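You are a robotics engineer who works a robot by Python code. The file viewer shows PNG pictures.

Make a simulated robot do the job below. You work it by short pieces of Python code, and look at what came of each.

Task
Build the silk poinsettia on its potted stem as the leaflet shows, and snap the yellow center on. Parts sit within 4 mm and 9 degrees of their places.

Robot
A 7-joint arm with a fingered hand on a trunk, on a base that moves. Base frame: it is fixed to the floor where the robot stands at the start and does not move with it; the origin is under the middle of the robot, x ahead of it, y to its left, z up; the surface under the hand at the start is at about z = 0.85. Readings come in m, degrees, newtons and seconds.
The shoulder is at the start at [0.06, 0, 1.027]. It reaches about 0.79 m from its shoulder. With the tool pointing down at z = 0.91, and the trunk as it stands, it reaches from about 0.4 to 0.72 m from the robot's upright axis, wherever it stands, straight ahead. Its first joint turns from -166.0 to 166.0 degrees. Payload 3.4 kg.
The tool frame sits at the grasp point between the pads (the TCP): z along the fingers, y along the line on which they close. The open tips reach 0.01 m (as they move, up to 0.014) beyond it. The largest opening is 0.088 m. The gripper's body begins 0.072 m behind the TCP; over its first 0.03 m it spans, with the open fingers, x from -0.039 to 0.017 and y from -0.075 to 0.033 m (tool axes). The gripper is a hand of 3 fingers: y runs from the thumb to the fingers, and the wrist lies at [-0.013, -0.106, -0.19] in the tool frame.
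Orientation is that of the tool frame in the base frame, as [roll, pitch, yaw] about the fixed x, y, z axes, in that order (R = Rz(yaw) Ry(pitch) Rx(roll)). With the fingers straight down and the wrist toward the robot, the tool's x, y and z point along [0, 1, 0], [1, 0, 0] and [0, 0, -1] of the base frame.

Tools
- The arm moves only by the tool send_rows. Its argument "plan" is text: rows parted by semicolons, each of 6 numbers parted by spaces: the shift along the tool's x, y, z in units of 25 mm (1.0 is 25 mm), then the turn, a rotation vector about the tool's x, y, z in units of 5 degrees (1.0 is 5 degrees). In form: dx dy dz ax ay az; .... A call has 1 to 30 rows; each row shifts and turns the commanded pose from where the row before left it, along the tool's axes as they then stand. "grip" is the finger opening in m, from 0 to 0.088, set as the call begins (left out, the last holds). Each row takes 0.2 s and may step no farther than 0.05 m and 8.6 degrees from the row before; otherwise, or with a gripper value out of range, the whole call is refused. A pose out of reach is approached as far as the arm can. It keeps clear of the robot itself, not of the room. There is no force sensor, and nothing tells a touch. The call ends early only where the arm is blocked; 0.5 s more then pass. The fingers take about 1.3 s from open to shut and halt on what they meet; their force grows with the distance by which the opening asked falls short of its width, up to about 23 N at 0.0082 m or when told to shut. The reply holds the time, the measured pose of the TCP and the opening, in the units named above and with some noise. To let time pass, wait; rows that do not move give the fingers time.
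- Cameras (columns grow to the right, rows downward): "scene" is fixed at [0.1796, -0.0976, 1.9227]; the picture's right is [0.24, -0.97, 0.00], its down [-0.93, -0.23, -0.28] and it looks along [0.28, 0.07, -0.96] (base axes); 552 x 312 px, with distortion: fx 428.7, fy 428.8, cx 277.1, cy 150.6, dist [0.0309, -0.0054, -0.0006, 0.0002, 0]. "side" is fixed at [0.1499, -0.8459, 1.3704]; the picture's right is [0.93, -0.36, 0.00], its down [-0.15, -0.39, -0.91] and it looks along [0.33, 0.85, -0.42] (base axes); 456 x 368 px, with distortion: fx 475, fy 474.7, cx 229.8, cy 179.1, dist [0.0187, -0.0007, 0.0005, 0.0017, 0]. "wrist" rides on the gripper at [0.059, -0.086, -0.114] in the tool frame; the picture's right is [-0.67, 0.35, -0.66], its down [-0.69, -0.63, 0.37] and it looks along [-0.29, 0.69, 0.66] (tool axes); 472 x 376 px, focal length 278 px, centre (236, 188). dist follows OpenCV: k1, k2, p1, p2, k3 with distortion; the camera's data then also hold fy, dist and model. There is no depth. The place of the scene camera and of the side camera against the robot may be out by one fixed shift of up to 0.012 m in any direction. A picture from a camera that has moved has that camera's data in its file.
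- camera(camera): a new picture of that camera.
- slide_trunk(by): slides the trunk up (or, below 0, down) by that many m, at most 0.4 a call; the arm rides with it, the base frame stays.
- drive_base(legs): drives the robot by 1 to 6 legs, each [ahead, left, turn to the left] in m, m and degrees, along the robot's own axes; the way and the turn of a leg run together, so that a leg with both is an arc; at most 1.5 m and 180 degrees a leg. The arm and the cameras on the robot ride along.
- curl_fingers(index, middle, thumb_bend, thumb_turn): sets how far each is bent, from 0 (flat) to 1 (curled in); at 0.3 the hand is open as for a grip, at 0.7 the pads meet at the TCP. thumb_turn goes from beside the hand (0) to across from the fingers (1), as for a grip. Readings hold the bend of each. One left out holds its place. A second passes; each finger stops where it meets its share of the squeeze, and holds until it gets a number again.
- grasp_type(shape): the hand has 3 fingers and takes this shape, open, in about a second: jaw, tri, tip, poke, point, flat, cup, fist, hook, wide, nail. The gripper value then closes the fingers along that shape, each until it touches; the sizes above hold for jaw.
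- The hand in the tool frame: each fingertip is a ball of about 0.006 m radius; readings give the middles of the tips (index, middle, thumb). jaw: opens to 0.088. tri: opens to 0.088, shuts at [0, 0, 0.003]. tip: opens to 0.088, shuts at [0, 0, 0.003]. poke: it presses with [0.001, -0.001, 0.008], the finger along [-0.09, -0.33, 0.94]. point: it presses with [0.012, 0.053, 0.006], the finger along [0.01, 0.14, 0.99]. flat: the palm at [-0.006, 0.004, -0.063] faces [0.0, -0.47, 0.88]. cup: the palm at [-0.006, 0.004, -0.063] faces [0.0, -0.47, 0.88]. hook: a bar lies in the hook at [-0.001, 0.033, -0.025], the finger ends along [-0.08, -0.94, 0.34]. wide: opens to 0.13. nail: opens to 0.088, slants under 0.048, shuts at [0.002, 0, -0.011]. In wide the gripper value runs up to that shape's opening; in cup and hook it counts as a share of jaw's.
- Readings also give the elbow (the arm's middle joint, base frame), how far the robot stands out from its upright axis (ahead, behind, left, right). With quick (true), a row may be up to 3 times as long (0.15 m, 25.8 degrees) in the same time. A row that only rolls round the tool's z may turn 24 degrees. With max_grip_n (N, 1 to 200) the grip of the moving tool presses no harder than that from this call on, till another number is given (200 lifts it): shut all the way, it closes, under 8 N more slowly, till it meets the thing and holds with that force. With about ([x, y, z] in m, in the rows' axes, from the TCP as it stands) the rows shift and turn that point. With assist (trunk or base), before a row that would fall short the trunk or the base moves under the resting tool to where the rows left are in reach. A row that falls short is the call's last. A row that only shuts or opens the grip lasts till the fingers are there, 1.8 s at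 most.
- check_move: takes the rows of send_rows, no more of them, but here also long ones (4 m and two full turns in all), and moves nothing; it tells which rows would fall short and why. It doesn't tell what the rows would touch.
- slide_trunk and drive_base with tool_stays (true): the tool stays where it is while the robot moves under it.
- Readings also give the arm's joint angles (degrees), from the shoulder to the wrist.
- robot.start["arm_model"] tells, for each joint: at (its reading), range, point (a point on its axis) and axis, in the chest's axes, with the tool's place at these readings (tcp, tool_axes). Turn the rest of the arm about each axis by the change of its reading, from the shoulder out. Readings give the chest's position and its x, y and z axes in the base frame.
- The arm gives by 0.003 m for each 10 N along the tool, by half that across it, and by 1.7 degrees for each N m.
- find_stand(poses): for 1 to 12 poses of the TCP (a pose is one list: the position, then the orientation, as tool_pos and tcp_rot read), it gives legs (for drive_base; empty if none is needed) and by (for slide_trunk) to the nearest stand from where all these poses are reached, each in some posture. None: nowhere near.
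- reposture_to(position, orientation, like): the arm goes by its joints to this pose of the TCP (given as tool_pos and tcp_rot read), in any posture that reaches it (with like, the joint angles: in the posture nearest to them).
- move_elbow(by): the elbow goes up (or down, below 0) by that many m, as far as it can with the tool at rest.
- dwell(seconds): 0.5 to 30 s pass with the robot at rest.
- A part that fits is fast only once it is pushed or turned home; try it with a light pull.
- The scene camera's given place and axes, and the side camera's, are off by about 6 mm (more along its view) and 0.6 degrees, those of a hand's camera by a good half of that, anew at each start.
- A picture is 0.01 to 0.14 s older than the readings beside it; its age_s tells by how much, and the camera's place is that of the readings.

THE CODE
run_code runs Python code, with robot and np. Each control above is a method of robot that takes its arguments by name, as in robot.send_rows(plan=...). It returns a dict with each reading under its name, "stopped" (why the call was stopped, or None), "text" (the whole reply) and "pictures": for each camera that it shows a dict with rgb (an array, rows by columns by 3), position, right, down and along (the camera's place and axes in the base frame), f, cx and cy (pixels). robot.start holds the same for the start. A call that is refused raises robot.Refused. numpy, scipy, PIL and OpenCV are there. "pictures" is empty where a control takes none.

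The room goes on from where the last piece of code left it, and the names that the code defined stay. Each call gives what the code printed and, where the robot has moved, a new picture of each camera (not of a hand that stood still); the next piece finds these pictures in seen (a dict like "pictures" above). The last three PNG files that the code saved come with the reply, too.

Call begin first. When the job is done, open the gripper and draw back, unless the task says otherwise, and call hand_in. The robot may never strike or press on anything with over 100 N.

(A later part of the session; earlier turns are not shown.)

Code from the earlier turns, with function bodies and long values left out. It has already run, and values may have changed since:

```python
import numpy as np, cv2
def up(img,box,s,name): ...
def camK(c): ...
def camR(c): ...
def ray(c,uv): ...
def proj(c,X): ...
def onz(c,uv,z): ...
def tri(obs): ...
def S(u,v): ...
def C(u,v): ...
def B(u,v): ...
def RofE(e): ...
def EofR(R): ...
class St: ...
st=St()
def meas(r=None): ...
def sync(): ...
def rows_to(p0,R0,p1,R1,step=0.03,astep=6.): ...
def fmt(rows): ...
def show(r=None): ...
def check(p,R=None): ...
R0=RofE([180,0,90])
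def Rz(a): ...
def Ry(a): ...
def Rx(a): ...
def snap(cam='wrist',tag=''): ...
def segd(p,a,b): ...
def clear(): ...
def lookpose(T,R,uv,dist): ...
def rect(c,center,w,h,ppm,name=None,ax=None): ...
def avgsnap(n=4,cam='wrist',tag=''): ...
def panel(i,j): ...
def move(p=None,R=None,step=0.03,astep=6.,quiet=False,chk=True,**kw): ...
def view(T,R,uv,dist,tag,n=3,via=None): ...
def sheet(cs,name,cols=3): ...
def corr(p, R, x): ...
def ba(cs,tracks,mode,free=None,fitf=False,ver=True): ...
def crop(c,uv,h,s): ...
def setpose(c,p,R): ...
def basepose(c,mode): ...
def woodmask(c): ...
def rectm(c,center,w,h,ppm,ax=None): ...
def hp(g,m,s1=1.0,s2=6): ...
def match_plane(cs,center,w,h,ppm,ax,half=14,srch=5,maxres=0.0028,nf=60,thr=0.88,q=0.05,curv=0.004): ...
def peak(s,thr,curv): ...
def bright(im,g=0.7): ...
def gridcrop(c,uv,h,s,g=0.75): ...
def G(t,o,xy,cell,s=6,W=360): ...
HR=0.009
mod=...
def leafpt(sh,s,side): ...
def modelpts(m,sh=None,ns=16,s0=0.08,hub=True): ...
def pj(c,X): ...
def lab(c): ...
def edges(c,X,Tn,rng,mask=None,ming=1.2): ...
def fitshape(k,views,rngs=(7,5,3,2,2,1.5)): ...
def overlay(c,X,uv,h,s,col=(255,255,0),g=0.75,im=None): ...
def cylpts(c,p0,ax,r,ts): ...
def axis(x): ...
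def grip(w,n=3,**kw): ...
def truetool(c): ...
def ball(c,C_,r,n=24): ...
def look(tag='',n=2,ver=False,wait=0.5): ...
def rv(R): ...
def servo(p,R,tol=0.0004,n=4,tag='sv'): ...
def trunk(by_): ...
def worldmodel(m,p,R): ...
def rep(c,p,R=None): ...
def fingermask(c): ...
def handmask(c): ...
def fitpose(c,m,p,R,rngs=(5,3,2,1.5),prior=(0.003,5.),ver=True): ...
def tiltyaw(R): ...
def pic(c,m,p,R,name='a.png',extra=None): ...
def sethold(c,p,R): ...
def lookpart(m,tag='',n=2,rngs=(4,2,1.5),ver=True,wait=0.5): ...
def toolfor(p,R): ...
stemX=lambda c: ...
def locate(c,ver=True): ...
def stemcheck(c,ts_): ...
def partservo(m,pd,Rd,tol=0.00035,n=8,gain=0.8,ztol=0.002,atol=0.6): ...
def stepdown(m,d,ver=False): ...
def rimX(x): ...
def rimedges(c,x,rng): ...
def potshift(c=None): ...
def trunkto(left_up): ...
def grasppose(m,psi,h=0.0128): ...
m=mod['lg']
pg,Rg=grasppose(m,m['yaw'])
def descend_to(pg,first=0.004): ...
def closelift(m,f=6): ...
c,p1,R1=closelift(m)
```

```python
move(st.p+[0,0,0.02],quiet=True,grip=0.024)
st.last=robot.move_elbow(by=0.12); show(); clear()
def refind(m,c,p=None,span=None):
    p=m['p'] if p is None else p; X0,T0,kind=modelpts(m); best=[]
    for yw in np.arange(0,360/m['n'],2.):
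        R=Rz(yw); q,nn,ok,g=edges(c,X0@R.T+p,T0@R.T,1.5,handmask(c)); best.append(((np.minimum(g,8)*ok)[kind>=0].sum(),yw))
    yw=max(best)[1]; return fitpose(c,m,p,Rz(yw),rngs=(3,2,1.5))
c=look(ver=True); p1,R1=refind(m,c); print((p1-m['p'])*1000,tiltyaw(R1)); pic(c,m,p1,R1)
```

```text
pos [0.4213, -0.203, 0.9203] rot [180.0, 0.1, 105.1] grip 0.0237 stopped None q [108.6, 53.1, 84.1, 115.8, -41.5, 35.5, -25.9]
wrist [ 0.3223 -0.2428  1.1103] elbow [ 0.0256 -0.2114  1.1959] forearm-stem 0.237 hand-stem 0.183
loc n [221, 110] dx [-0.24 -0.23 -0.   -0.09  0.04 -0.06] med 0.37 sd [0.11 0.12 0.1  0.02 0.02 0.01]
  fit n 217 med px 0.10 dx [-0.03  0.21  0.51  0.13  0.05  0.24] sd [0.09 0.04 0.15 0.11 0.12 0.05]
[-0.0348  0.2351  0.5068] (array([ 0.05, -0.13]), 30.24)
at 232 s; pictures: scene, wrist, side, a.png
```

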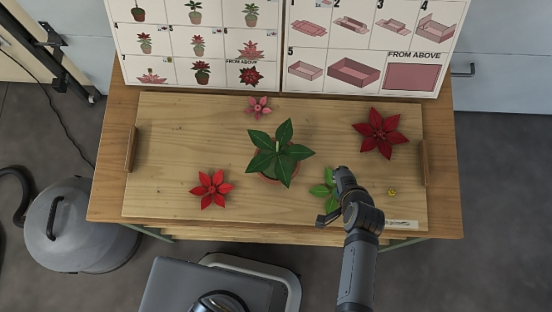

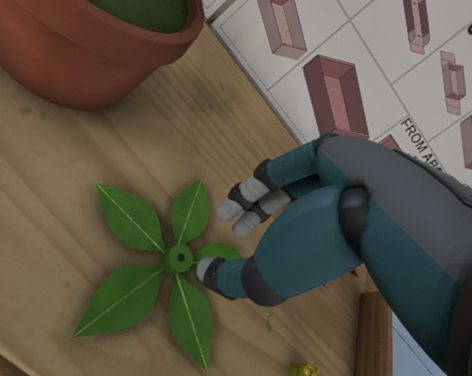

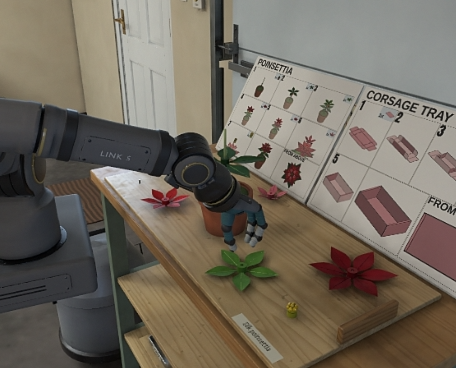

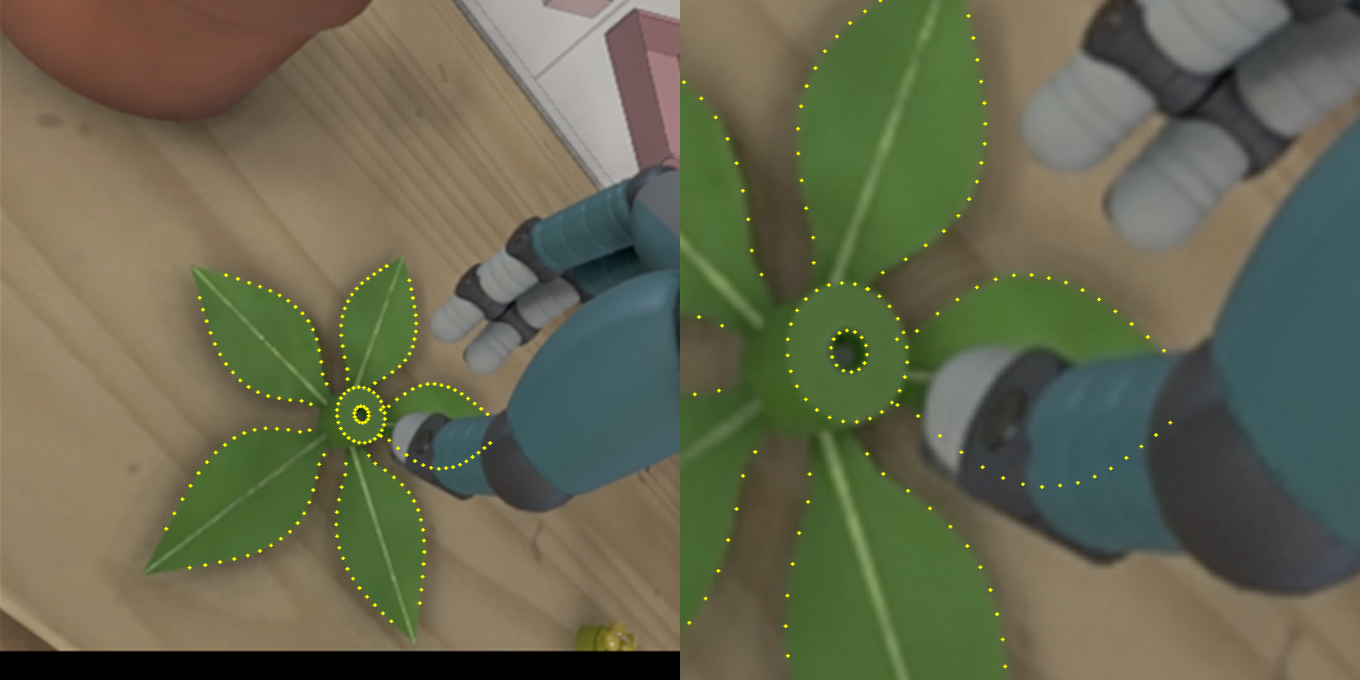

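```python
m['yaw']=30.24
def grasppose(m,psi,h=0.0098,roll=-4):
    Rg=Rz(psi)@Ry(roll)@R0; return m['p']+[0,0,h]-Rg@np.array([0,-0.0005,0.0025]),Rg
def tipsrel(c,p,R):
    t=((c['Tp']+c['tips']@c['TR'].T)-p)@R
    print('   tips vs hub: radius',np.round(np.hypot(t[:,0],t[:,1])*1000,1),'height',np.round(t[:,2]*1000,1),'azim',np.round(np.degrees(np.arctan2(t[:,1],t[:,0]))),'grip',st.last['grip_width'])
pg,Rg=grasppose(m,m['yaw'])
move(pg+[0,0,0.03],Rg,grip=0.021); clear()
c=servo(pg+[0,0,0.018],Rg,tol=0.0006,n=5)
trunk(pg[2]+0.003-c['Tp'][2]); c=look(); rep(c,pg); tipsrel(c,m['p'],Rz(m['yaw']))
grip(0.017,4); c=look(); rep(c,pg); tipsrel(c,m['p'],Rz(m['yaw']))
trunk(pg[2]-c['Tp'][2]); c=look(); rep(c,pg); p1,R1=fitpose(c,m,m['p'],Rz(m['yaw'])); tipsrel(c,m['p'],R1)
pic(c,m,p1,R1)
```

```text
err mm [ 3.3  5.1 -2.7] deg [ 0.05 -0.09 -0.14] pos [0.4266, -0.1975, 0.8992] rot [175.9, 0.0, 120.1] grip 0.0201 stopped None q [106.3, 67.1, 83.6, 110.7, -41.9, 42.9, -44.5]
wrist [ 0.3299 -0.2686  1.0811] elbow [ 0.0257 -0.2436  1.1419] forearm-stem 0.253 hand-stem 0.192
 servo err mm [-3.53 -3.79 -8.56] deg [-0.13  0.06  0.07]
 servo err mm [ 0.74 -0.49 -0.85] deg [-0.14  0.07  0.07]
 servo err mm [ 0.33 -0.54  0.33] deg [-0.14  0.07  0.06]
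  TCP-err mm [-0.47  0.04  3.21] cmd z 5.93 rot [ 0.13 -0.06 -0.07] tips [[6.7, 15.9, 2.6], [-8.1, 16.0, 3.9], [0.0, -16.7, 3.1]]
   tips vs hub: radius [17.4 18.  16.5] height [14.1 12.8 11.2] azim [ 24. -26. 179.] grip 0.02
grip 0.017 -> 0.016 [0.61, 0.62, 0.63, 1.0] [[0.0074, 0.0151, 0.0034], [-0.0075, 0.0155, 0.0026], [-0.0004, -0.0159, 0.0025]] None
  TCP-err mm [-0.46  0.11  3.03] cmd z 5.93 rot [ 0.13 -0.07 -0.08] tips [[7.4, 15.1, 3.4], [-8.5, 14.5, 3.3], [-0.4, -15.9, 2.5]]
   tips vs hub: radius [17.1 16.8 15.7] height [13.1 13.1 11.7] azim [  27.  -29. -180.] grip 0.016
  TCP-err mm [-0.12  0.04  2.33] cmd z 2.9 rot [ 0.05 -0.11 -0.11] tips [[7.8, 13.2, 2.0], [-8.5, 14.5, 3.3], [-0.2, -14.9, 2.4]]
  fit n 133 med px 0.11 dx [-0.33 -0.07  0.94  2.28 -2.97  3.34] sd [0.1  0.04 0.1  0.07 0.21 0.06]
   tips vs hub: radius [16.5 17.8 13.7] height [12.6 11.5 12.1] azim [ 26. -31. 176.] grip 0.0181
at 240 s; pictures: scene, wrist, side, a.png
```

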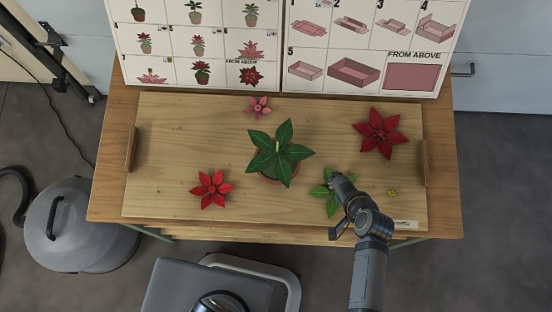

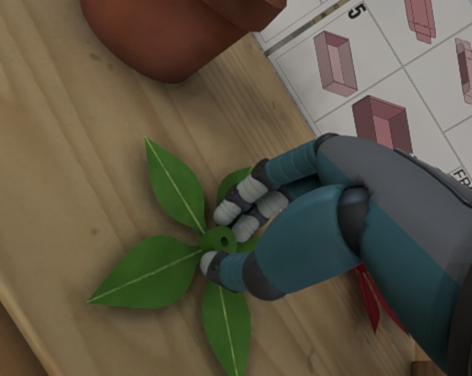

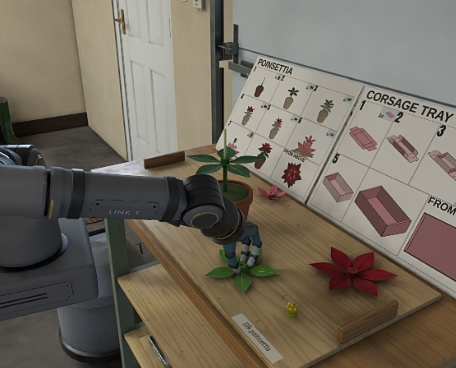

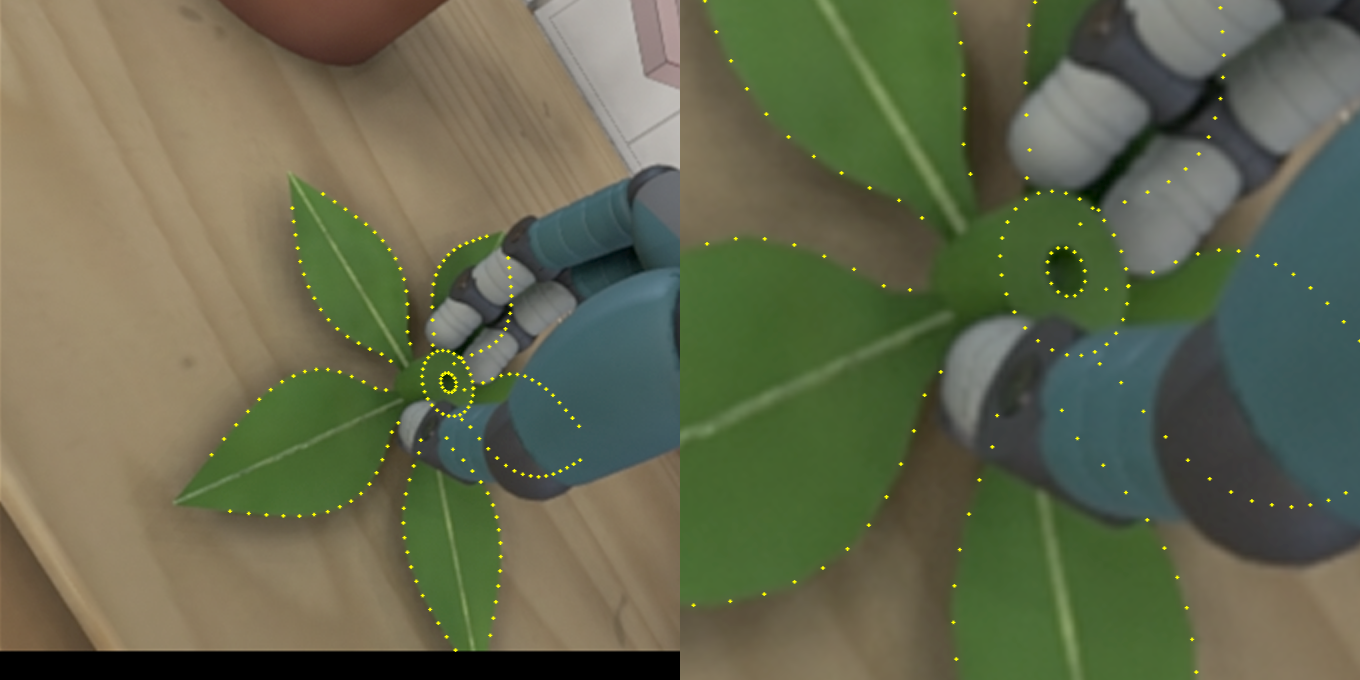

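```python
grip(0.021,3); trunk(0.016); c=look(); p1,R1=fitpose(c,m,m['p'],Rz(m['yaw']+2)); print(tiltyaw(R1)); m['yaw']=tiltyaw(R1)[1]
pg,Rg=grasppose(m,m['yaw'],roll=3)
move(pg+[0,0,0.02],Rg,quiet=True)
c=servo(pg+[0,0,0.016],Rg,tol=0.0006,n=5)
def probe():
    c=look(); p1,R1=fitpose(c,m,m['p'],Rz(m['yaw']),ver=False); print('TCP-err',np.round((c['Tp']-pg)*1000,2),'cmd %.1f'%((st.p[2]-pg[2])*1000),'part',np.round((p1-m['p'])*1000,2),tiltyaw(R1)); tipsrel(c,m['p'],R1); return c,p1,R1
trunk(pg[2]+0.004-c['Tp'][2]); c,p1,R1=probe()
grip(0.017,4); c,p1,R1=probe()
trunk(-0.0025); c,p1,R1=probe()
trunk(-0.002); c,p1,R1=probe()
pic(c,m,p1,R1)
```

```text
grip 0.021 -> 0.0204 [0.59, 0.6, 0.61, 1.0] [[0.0072, 0.0171, 0.0037], [-0.0078, 0.0168, 0.0024], [-0.0006, -0.0159, 0.0016]] None
  fit n 161 med px 0.11 dx [ 0.23  0.17  0.48  0.06  0.11 -0.24] sd [0.11 0.03 0.12 0.07 0.17 0.04]
(array([ 0.11, -0.06]), 32.0)
 servo err mm [-3.28 -3.37 -0.67] deg [-0.33  0.16  0.33]
 servo err mm [-0.69 -1.4   0.58] deg [ 0.25 -0.18 -0.17]
 servo err mm [0.27 0.95 0.77] deg [ 0.23 -0.18 -0.18]
 servo err mm [ 0.34  0.83 -0.97] deg [ 0.26 -0.16 -0.15]
 servo err mm [ 0.68 -0.94 -0.61] deg [-0.35  0.25 -0.17]
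 servo err mm [-0.27 -0.84  0.42] deg [ 0.11 -0.    0.26]
TCP-err [-0.04  0.77  3.96] cmd 7.5 part [0.28 0.14 0.52] (array([0.8 , 0.34]), 31.87)
   tips vs hub: radius [18.3 18.8 16.2] height [11.6 13.2 15.5] azim [ 23. -22. 177.] grip 0.0218
grip 0.017 -> 0.0161 [0.62, 0.62, 0.63, 1.0] [[0.0069, 0.0146, 0.0032], [-0.0072, 0.0149, 0.003], [0.0003, -0.0152, 0.0036]] None
TCP-err [0.   0.69 3.87] cmd 7.5 part [0.41 0.1  0.42] (array([ 0.11, -0.05]), 31.97)
   tips vs hub: radius [17.1 17.6 14.4] height [12.2 12.6 13.3] azim [ 26. -25. 176.] grip 0.0162
TCP-err [-0.24  0.73  2.62] cmd 5.0 part [ 0.17 -0.15  0.71] (array([1.53, 2.26]), 31.89)
   tips vs hub: radius [16.5 17.  15.1] height [11.7 11.9 11.5] azim [ 27. -27. 177.] grip 0.0163
TCP-err [0.4  1.1  2.34] cmd 3.0 part [ 0.23 -0.18  0.64] (array([1.35, 1.95]), 32.0)
   tips vs hub: radius [15.9 17.7 14.3] height [11.7 11.6 11.3] azim [ 28. -26. 176.] grip 0.0168
at 256 s; pictures: scene, wrist, side, a.png
```

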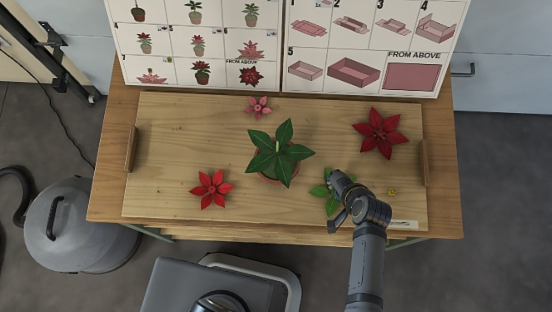

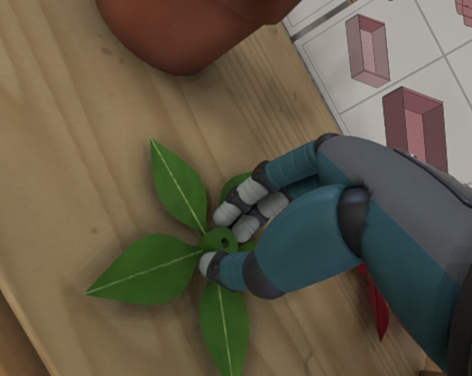

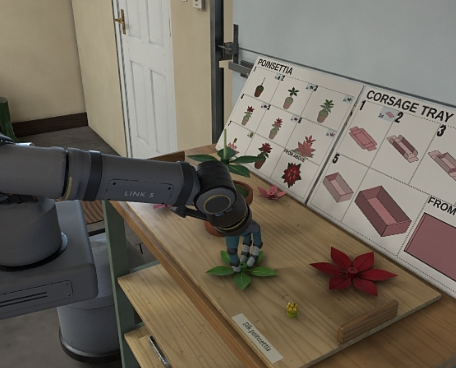

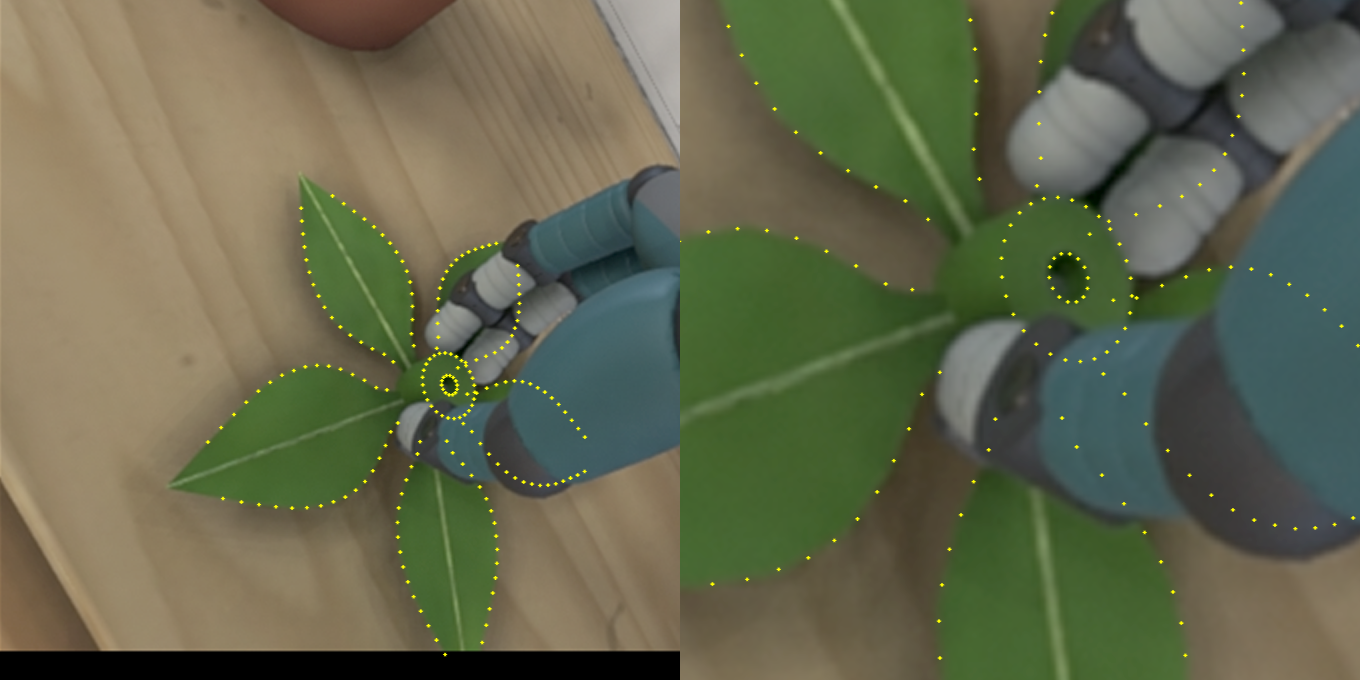

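```python
grip(0.013,5,max_grip_n=8); c,p1,R1=probe(); sethold(c,p1,R1)
for d in [0.006,0.001,-0.001,0.001,-0.001,0.001,-0.001]:
    trunk(d); c,p1,R1=lookpart(m,ver=False,wait=2); tipsrel(c,p1,R1)
pic(c,m,p1,R1)
```

```text
grip 0.013 -> 0.0153 [0.67, 0.64, 0.64, 1.0] [[0.0067, 0.011, 0.0027], [-0.0074, 0.0131, 0.0016], [0.0001, -0.0132, 0.0026]] None
TCP-err [-0.18  0.37  1.48] cmd 3.0 part [ 0.41 -0.19  0.49] (array([1.04, 0.89]), 32.79)
   tips vs hub: radius [12.7 14.2 11.4] height [10.7 10.3 11.8] azim [ 33. -28. 180.] grip 0.0129
  in hand mm [-0.76  0.26 13.27] axis [ 0.08 -1.59] | world [ 0.4234 -0.2029  0.8601] (array([1.04, 0.89]), 32.79)
  in hand mm [-0.36 -0.34 14.42] axis [-3.76  4.62] | world [ 0.4226 -0.2028  0.8633] (array([8.45, 0.9 ]), 29.98)
   tips vs hub: radius [13.6 13.3 12.3] height [12.  12.8 11.1] azim [ 37. -22. 179.] grip 0.0142
  in hand mm [-0.07 -0.02 14.  ] axis [-3.71  3.25] | world [ 0.4227 -0.2026  0.8643] (array([7.24, 0.24]), 28.59)
   tips vs hub: radius [13.4 13.5 12.7] height [11.3 12.1 11.1] azim [ 37. -22. 174.] grip 0.0157
  in hand mm [-0.14 -0.12 14.66] axis [-5.52  3.72] | world [ 0.4227 -0.2028  0.8626] (array([ 8.6 , -1.06]), 30.49)
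   tips vs hub: radius [14.3 14.3 12.9] height [11.6 13.1 11.7] azim [ 40. -21. 176.] grip 0.0143
  in hand mm [-0.27 -0.65 15.  ] axis [-6.15  6.05] | world [ 0.4227 -0.2032  0.8633] (array([10.88, -0.38]), 30.32)
   tips vs hub: radius [13.1 14.1 13.4] height [12.5 14.1 11.1] azim [ 43. -20. 174.] grip 0.0142
  in hand mm [-0.19 -0.36 15.25] axis [-7.37  3.12] | world [ 0.4227 -0.2029  0.8626] (array([ 9.07, -2.95]), 29.75)
   tips vs hub: radius [13.5 14.2 13.1] height [12.  13.6 12. ] azim [ 43. -16. 176.] grip 0.0122
  in hand mm [-0.54  0.19 15.4 ] axis [-5.7   3.15] | world [ 0.4229 -0.203   0.8632] (array([ 8.21, -1.51]), 30.07)
   tips vs hub: radius [15.1 13.6 13.7] height [11.9 13.5 12.1] azim [ 44. -17. 176.] grip 0.0121
  in hand mm [-0.22 -0.35 15.31] axis [-6.66  4.52] | world [ 0.4226 -0.203   0.8623] (array([ 9.88, -1.62]), 30.48)
   tips vs hub: radius [15.2 13.9 13.4] height [12.  13.9 11.7] azim [ 43. -18. 176.] grip 0.0121
at 277 s; pictures: scene, wrist, side, a.png
```

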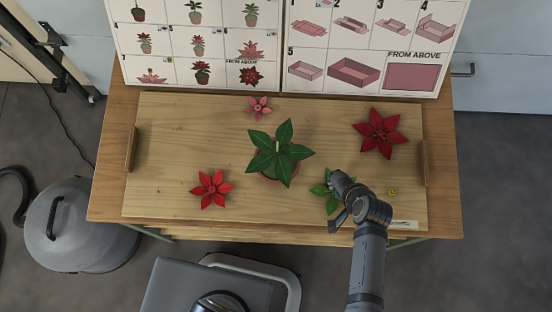

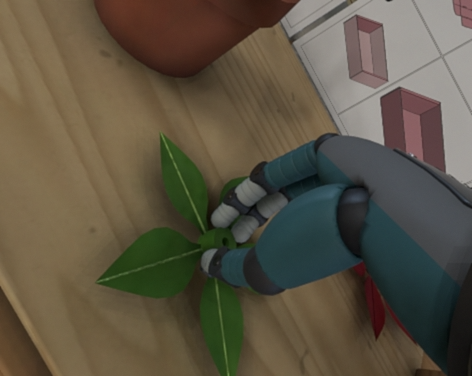

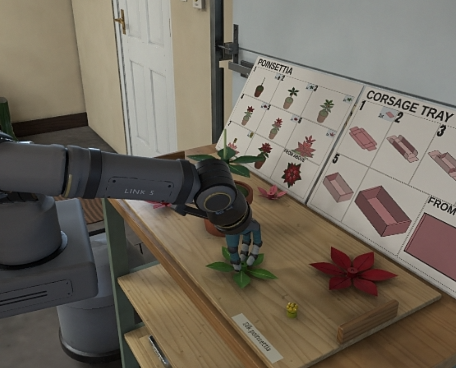

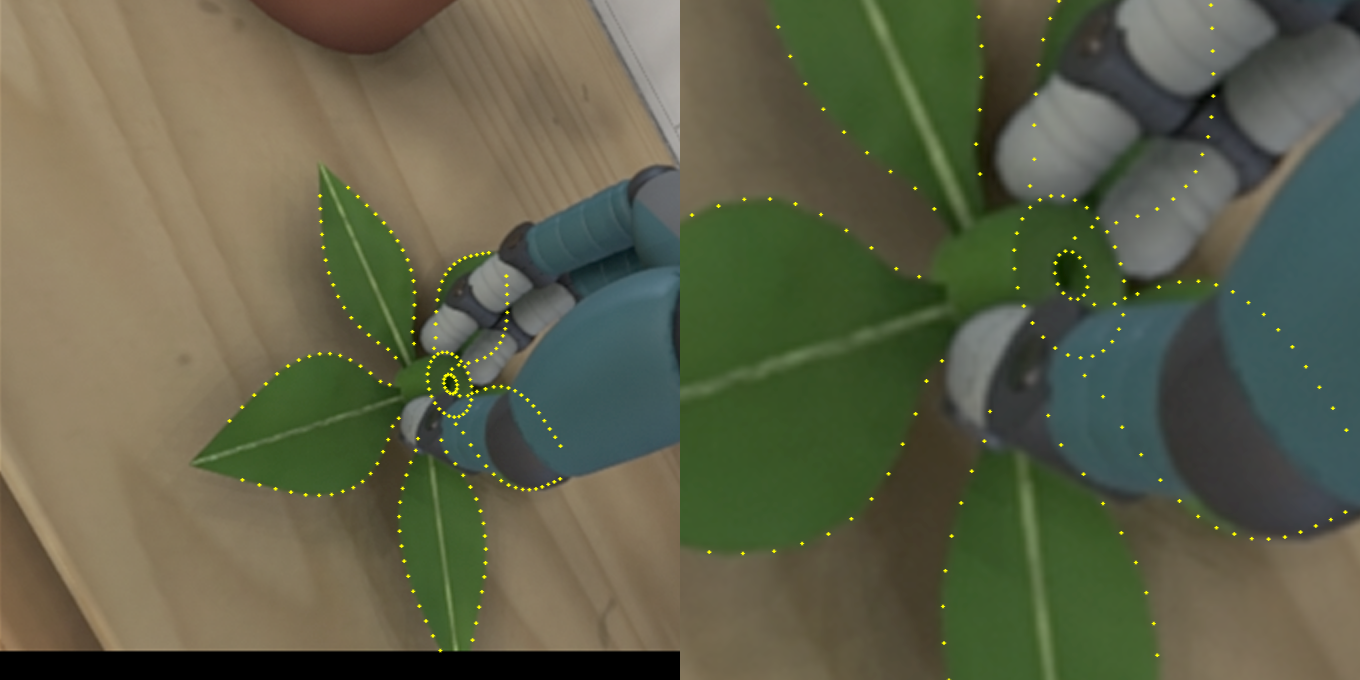

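```python
trunk(-0.003); grip(0.024,4); trunk(0.03)
c=look(); p1,R1=refind(m,c); print((p1-m['p'])*1000,tiltyaw(R1)); m['yaw']=tiltyaw(R1)[1]
move([0.42,-0.24,0.96],R0,quiet=True)
st.last=robot.move_elbow(by=0.1); show()
st.last=robot.grasp_type(shape='nail'); print(st.last['text'])
ims=[];ims2=[]
for w in (0.04,0.028,0.018,0.008):
    grip(w,6,max_grip_n=200); c=look()
    X=np.vstack([ball(c,c['Tp']+c['TR']@t,0.006) for t in c['tips']])
    ims.append(overlay(c,X,(235,250),60,4)); s_=avgsnap(4,'side'); ims2.append(bright(crop(s_,proj(s_,c['Tp']+[0,0.008,0.02]),40,6)))
sheet(ims,'a.png',2); sheet(ims2,'b.png',2)
```

```text
grip 0.024 -> 0.0238 [0.59, 0.59, 0.59, 1.0] [[0.0071, 0.0184, 0.0026], [-0.0078, 0.0182, 0.003], [0.0005, -0.0179, 0.0019]] None
  fit n 191 med px 0.10 dx [-0.1  -0.13  0.47  0.08  0.15  0.85] sd [0.09 0.03 0.15 0.1  0.2  0.04]
[-0.1227 -0.1157  0.4693] (array([ 0.15, -0.08]), 32.85)
pos [0.4231, -0.2371, 0.9571] rot [179.8, 0.0, 89.9] grip 0.0244 stopped None q [93.2, 19.8, 54.7, 114.8, 20.0, 26.9, -59.9]
time_s: 284.2
tool_pos: [0.423, -0.2369, 0.9571]
tcp_rot: [179.8, 0.0, 89.8]
grip_width: 0.078
shape: nail
bend: [0.32, 0.91, 0.33, 0.97]
fingertips: [[0.0014, 0.0471, 0.0016], [-0.0074, -0.0042, -0.0352], [-0.0002, -0.0488, 0.0014]]
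joint angles: [93.2, 19.8, 54.7, 114.8, 19.9, 26.9, -59.7]
elbow: [0.0803, -0.1054, 1.2968]
trunk travel left (down, up): [-0.532, 0.058]
robot x, y, heading: [0.0012, 0.0049, 0.1]
stands out: [0.478, 0.245, 0.238, 0.302]
chest position: [-0.0009, -0.001, 1.0594]
chest axes: [[1.0, 0.0, 0.0005], [0.0, 1.0, -0.0001], [-0.0005, 0.0001, 1.0]]
grip 0.04 -> 0.0409 [0.59, 0.93, 0.38, 1.0] [[-0.0004, 0.0257, -0.0109], [-0.0084, -0.0026, -0.0384], [-0.0011, -0.0271, -0.0114]] None
grip 0.028 -> 0.0277 [0.68, 0.93, 0.5, 1.0] [[0.002, 0.02, -0.01], [-0.0084, -0.0026, -0.0384], [0.0014, -0.0216, -0.0118]] None
grip 0.018 -> 0.0184 [0.71, 0.93, 0.5, 1.0] [[0.0016, 0.0153, -0.0105], [-0.0068, -0.0028, -0.04], [0.0019, -0.0158, -0.0116]] None
grip 0.008 -> 0.0077 [0.73, 0.93, 0.5, 1.0] [[0.0032, 0.0101, -0.0102], [-0.0074, -0.0031, -0.0391], [0.0018, -0.01, -0.0118]] None
at 294 s; pictures: scene, wrist, side, a.png, b.png
```

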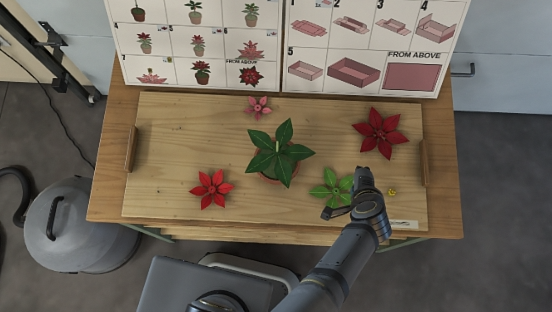

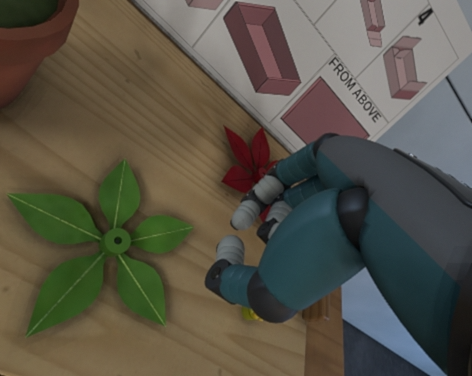

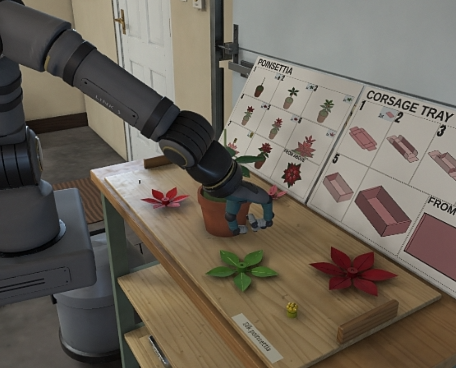

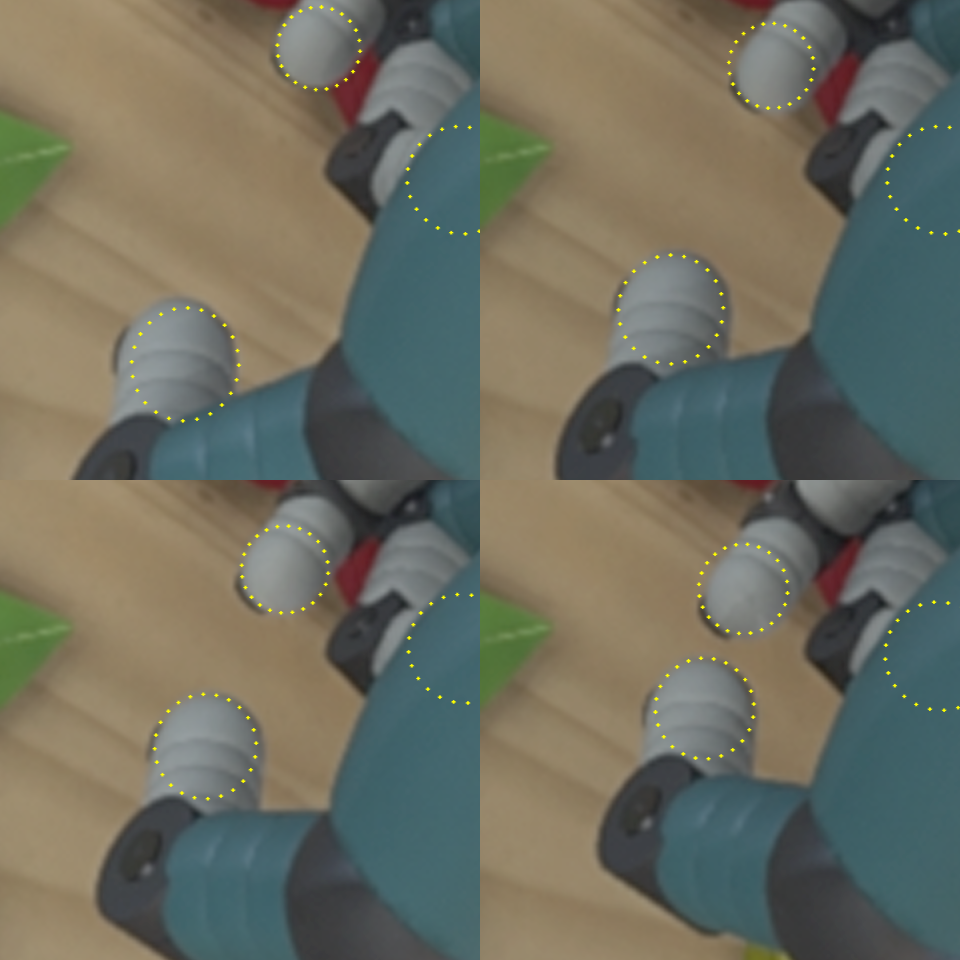

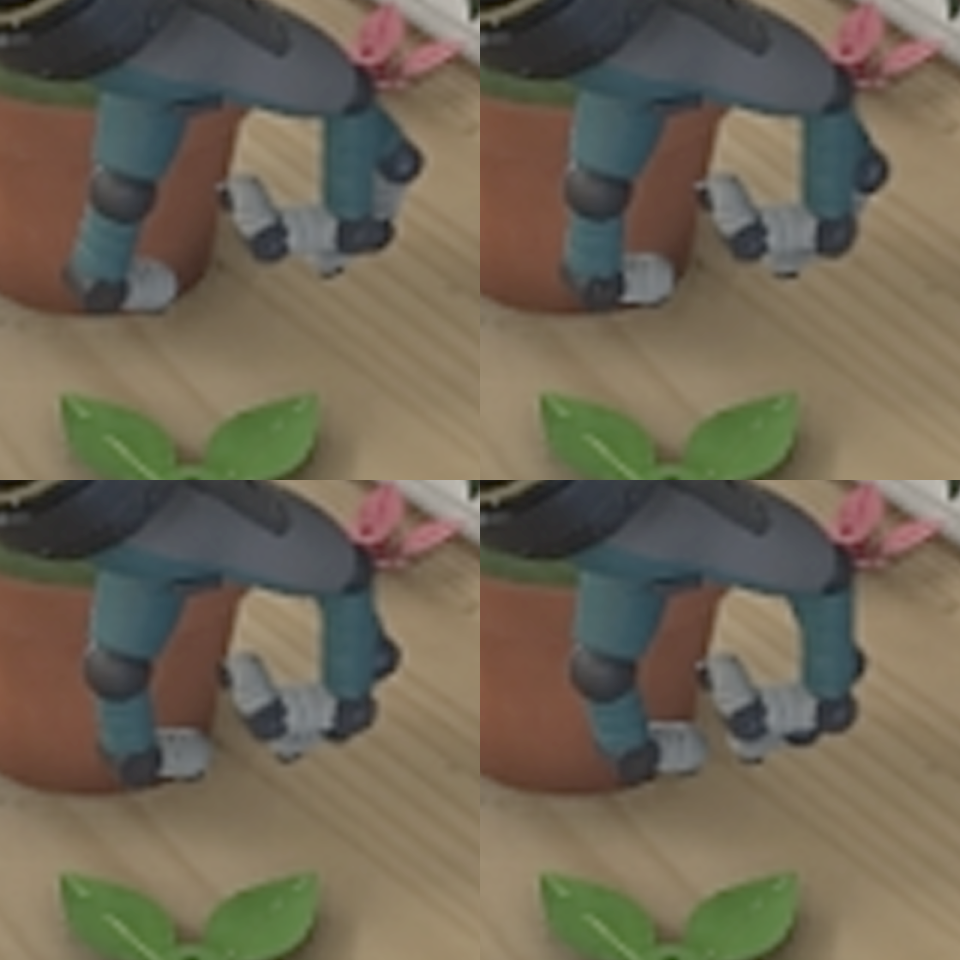

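```python
st.last=robot.grasp_type(shape='tri')
Rs_=Rz(-21)@R0
move([0.40,-0.33,1.06],Rs_); move([0.33,-0.43,1.10],Rs_); clear()
ims=[]
for shp,ws in [('tri',(0.018,0.034,0.055,0.07,0.085)),('wide',(0.11,0.092,0.07)),('nail',(0.03,))]:
    st.last=robot.grasp_type(shape=shp)
    for w in ws:
        grip(w,7); s_=avgsnap(4,'side'); p,R=meas()
        im=bright(crop(s_,proj(s_,p+[0.006,0.008,0.022]),75,3)).copy(); cv2.putText(im,'%s %.3f'%(shp,w),(5,20),0,0.7,(255,255,0),2); ims.append(im)
sheet(ims,'a.png',3)
```

```text
err mm [ 1.1  2.5 -3.2] deg [ 0.24 -0.2   0.2 ] pos [0.4011, -0.3275, 1.0568] rot [179.9, -0.3, 69.2] grip 0.0876 stopped None q [89.6, 13.1, 43.0, 97.9, 13.1, 40.3, -36.7]
err mm [ 1.   2.7 -4.6] deg [ 0.24 -0.2  -0.3 ] pos [0.331, -0.4273, 1.0954] rot [179.9, -0.3, 68.7] grip 0.0876 stopped None q [94.8, 23.7, 37.6, 77.3, 11.9, 55.5, -46.2]
wrist [ 0.2268 -0.4017  1.2851] elbow [ 0.0712 -0.1308  1.2856] forearm-stem 0.424 hand-stem 0.410
grip 0.018 -> 0.0164 [0.62, 0.62, 0.64, 1.0] [[0.0077, 0.0151, 0.0026], [-0.0083, 0.0154, 0.0032], [-0.0006, -0.0152, 0.0032]] None
grip 0.034 -> 0.0311 [0.55, 0.54, 0.56, 1.0] [[0.0072, 0.0236, 0.003], [-0.0083, 0.0228, 0.0032], [-0.0004, -0.0231, 0.0035]] None
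grip 0.055 -> 0.0556 [0.45, 0.45, 0.44, 1.0] [[0.0071, 0.0335, 0.0028], [-0.0081, 0.0334, 0.0032], [0.0007, -0.0343, 0.0024]] None
grip 0.07 -> 0.0714 [0.38, 0.38, 0.37, 0.99] [[0.0066, 0.0409, 0.0027], [-0.0075, 0.0411, 0.0036], [-0.0006, -0.0422, 0.0028]] None
grip 0.085 -> 0.0831 [0.33, 0.31, 0.32, 0.97] [[0.0079, 0.0489, 0.0025], [-0.0066, 0.0482, 0.0037], [0.0006, -0.0491, 0.0019]] None
grip 0.11 -> 0.1089 [0.22, 0.23, 0.0, 1.0] [[0.0054, 0.0609, -0.0039], [-0.0088, 0.0606, -0.0032], [0.0002, -0.0607, -0.0033]] None
grip 0.092 -> 0.0905 [0.28, 0.29, 0.36, 0.97] [[0.0052, 0.0508, 0.0027], [-0.0086, 0.0519, 0.0019], [0.0, -0.0524, -0.0002]] None
grip 0.07 -> 0.0683 [0.38, 0.38, 0.39, 0.98] [[0.0045, 0.0409, 0.003], [-0.0094, 0.0412, 0.0036], [-0.0003, -0.042, 0.0015]] None
grip 0.03 -> 0.0308 [0.67, 0.93, 0.48, 1.0] [[0.0011, 0.0218, -0.0107], [-0.0078, -0.0038, -0.0393], [0.0011, -0.0223, -0.0118]] None
at 321 s; pictures: scene, wrist, side, a.png
```

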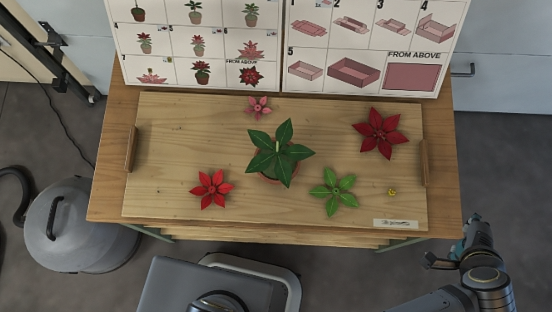

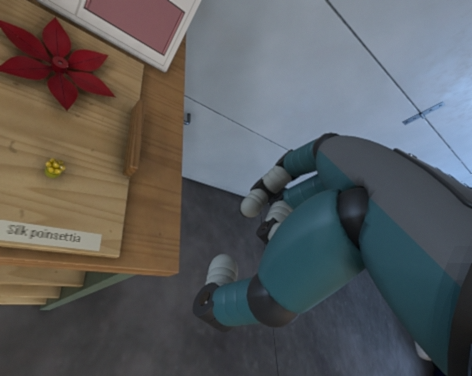

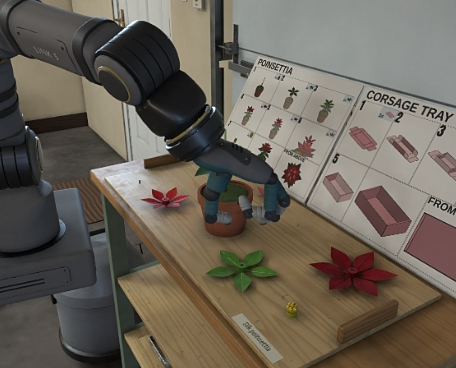

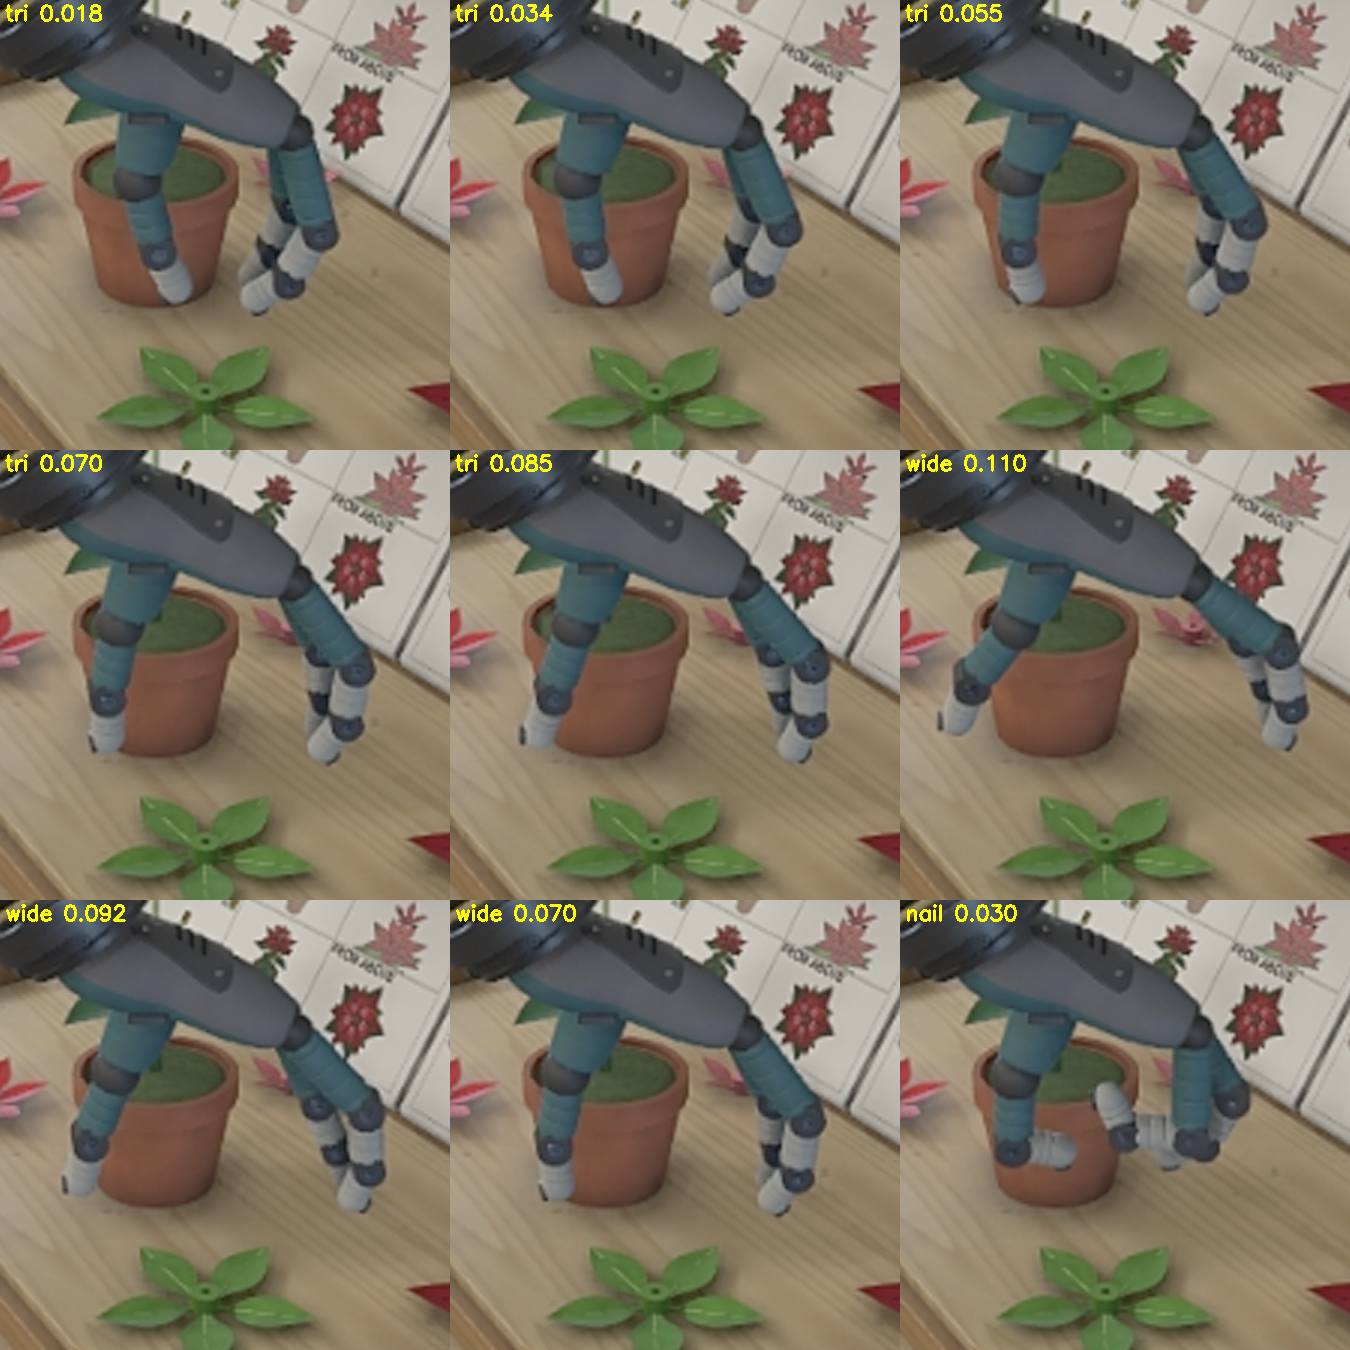

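```python
def leafgeom(m,r):
    sh=m['sh']; s_=(r-HR)/(sh[3]-HR); q=leafpt(sh,np.array([s_]),1)[0]; return q[1],q[2]
def leafgrasp(m,az,r,dz=0.001,pitch=0.):
    w,z=leafgeom(m,r); pt=m['p']+Rz(az)@np.array([r,0,z])
    Rg=Rz(az)@Ry(-pitch)@Rz(90)@R0
    return pt-Rg@np.array([0.001,0,-0.011+dz]),Rg,w,z
def tipsleaf(c,p,R,k):
    t=((c['Tp']+c['tips'][[0,2]]@c['TR'].T)-p)@R@Rz(k)
    print('   tips in leaf frame (r,side,z) index',np.round(t[0]*1000,1),'thumb',np.round(t[1]*1000,1),'grip',st.last['grip_width'])
kk=-144; az=m['yaw']+kk
pg,Rg,w,z=leafgrasp(m,az,0.038,dz=0.001); print(pg,EofR(Rg),w,z)
grip(0.042,4)
move([0.40,-0.30,1.04],Rg); move([pg[0],pg[1]-0.02,0.93],Rg); clear()
move(pg+[0,0,0.03],Rg); clear()
c=servo(pg+[0,0,0.02],Rg,tol=0.0008,n=4)
p1,R1=fitpose(c,m,m['p'],Rz(m['yaw'])); tipsleaf(c,m['p'],R1,kk); pic(c,m,p1,R1)
```

```text
[ 0.409  -0.2391  0.8567] [180.     0.    68.85] 0.015464079642748341 0.007074116899746748
grip 0.042 -> 0.0428 [0.59, 0.93, 0.38, 1.0] [[-0.0006, 0.0267, -0.0108], [-0.0078, -0.0038, -0.0393], [0.001, -0.0267, -0.0121]] None
err mm [0.7 4.1 0.2] deg [ 0.11 -0.26 -0.15] pos [0.4007, -0.2959, 1.0402] rot [179.8, -0.2, 68.7] grip 0.0428 stopped None q [88.7, 7.0, 42.6, 106.9, 19.0, 35.7, -38.6]
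err mm [-0.2  3.7 -3.2] deg [ 0.24 -0.2  -0.15] pos [0.4088, -0.2554, 0.9268] rot [179.9, -0.3, 68.7] grip 0.0428 stopped None q [83.7, 16.3, 43.7, 121.6, 13.5, 12.2, -35.6]
wrist [ 0.3046 -0.2298  1.1165] elbow [ 0.0925 -0.0958  1.2999] forearm-stem 0.238 hand-stem 0.219
err mm [ 2.4  6.  -2.6] deg [ 0.11 -0.26 -0.15] pos [0.4114, -0.2331, 0.8841] rot [179.8, -0.2, 68.7] grip 0.0428 stopped None q [76.3, 20.7, 38.8, 126.1, 11.5, 2.6, -33.4]
wrist [ 0.3071 -0.2071  1.0737] elbow [ 0.1086 -0.108   1.2919] forearm-stem 0.216 hand-stem 0.207
 servo err mm [-2.11 -5.88 -7.15] deg [-0.15  0.18  0.14]
 servo err mm [-0.11  0.07  0.3 ] deg [-0.12  0.23  0.21]
  fit n 225 med px 0.12 dx [-0.41  0.13  0.55  0.03 -0.04 -0.16] sd [0.05 0.03 0.08 0.08 0.08 0.03]
   tips in leaf frame (r,side,z) index [39.7 26.9 27.7] thumb [ 37.9 -28.3  28.6] grip 0.0428
at 328 s; pictures: scene, wrist, side, a.png
```

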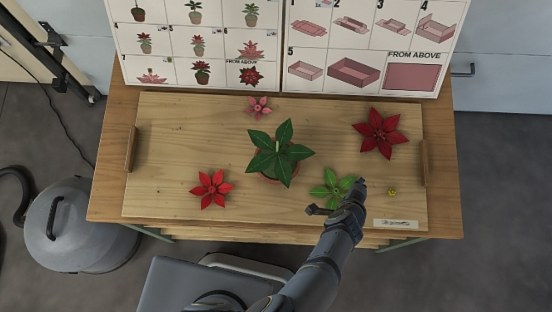

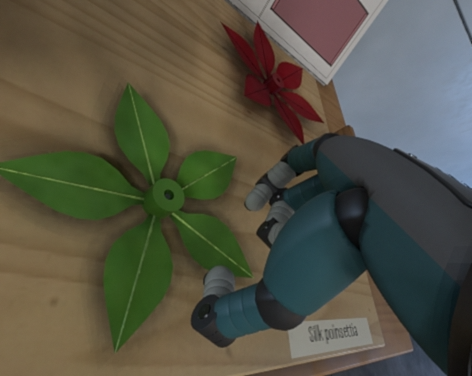

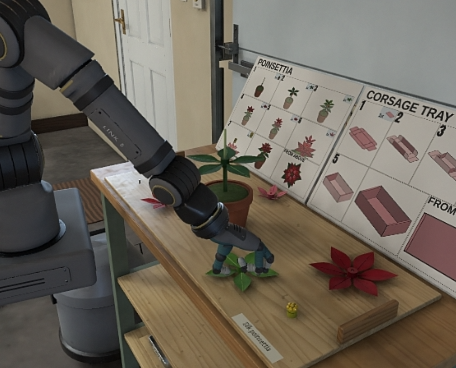

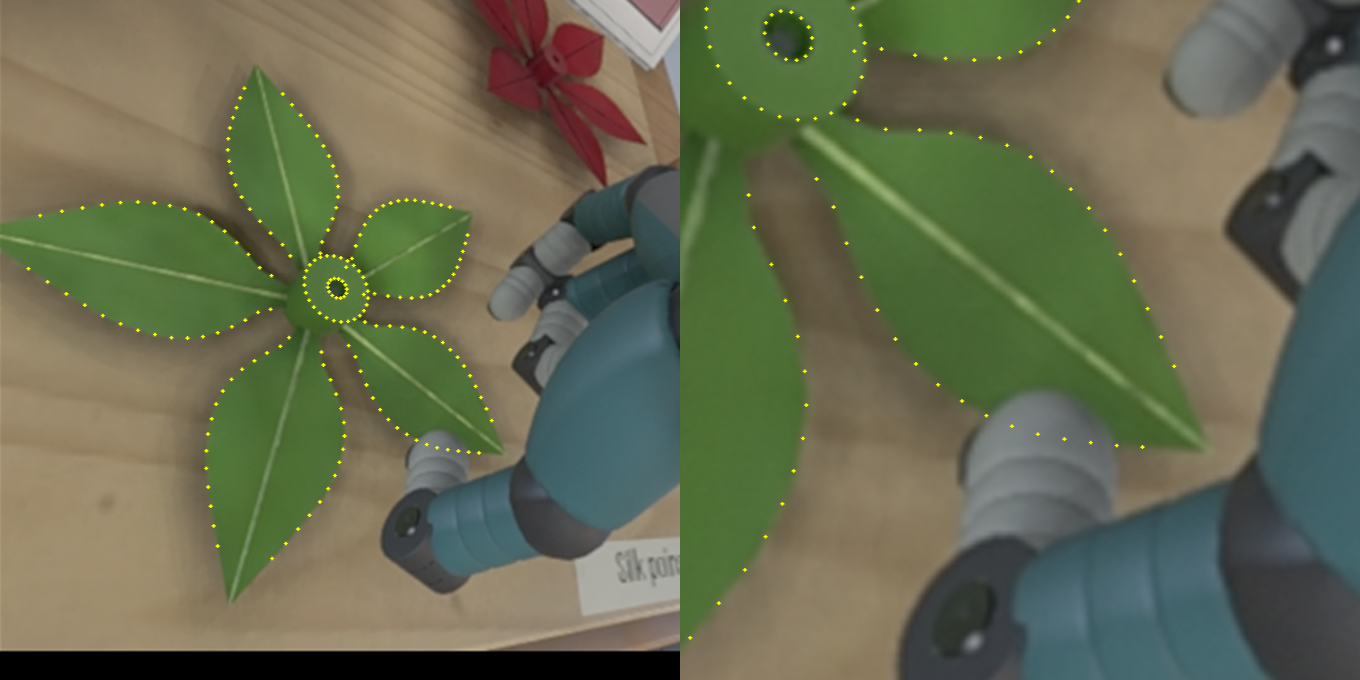

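```python
def probeL():
    c=look(); p1,R1=fitpose(c,m,m['p'],Rz(m['yaw']),ver=False); print('TCP-err',np.round((c['Tp']-pg)*1000,2),'cmd %.1f'%((st.p[2]-pg[2])*1000),'part',np.round((p1-m['p'])*1000,2),tiltyaw(R1),'handrot',np.round(rv(c['TR']@Rg.T),2)); tipsleaf(c,p1,R1,kk); return c,p1,R1
trunk(pg[2]+0.004-c['Tp'][2]); c,p1,R1=probeL()
trunk(pg[2]+0.0005-c['Tp'][2]); c,p1,R1=probeL()
pic(c,m,p1,R1)
```

```text
TCP-err [-0.05  0.67  4.19] cmd 7.2 part [-0.69  0.67  0.63] (array([-0.03, -0.12]), 32.66) handrot [ 0.14 -0.25 -0.28]
   tips in leaf frame (r,side,z) index [39.4 27.4 11.6] thumb [ 37.6 -27.8  12.5] grip 0.0428
TCP-err [-0.64  0.05  0.08] cmd 3.5 part [-0.95  0.05  0.95] (array([ 0.07, -0.16]), 32.79) handrot [ 0.16 -0.17 -0.13]
   tips in leaf frame (r,side,z) index [39.5 27.   7.2] thumb [ 37.8 -28.2   8.1] grip 0.0428
at 331 s; pictures: scene, wrist, side, a.png
```

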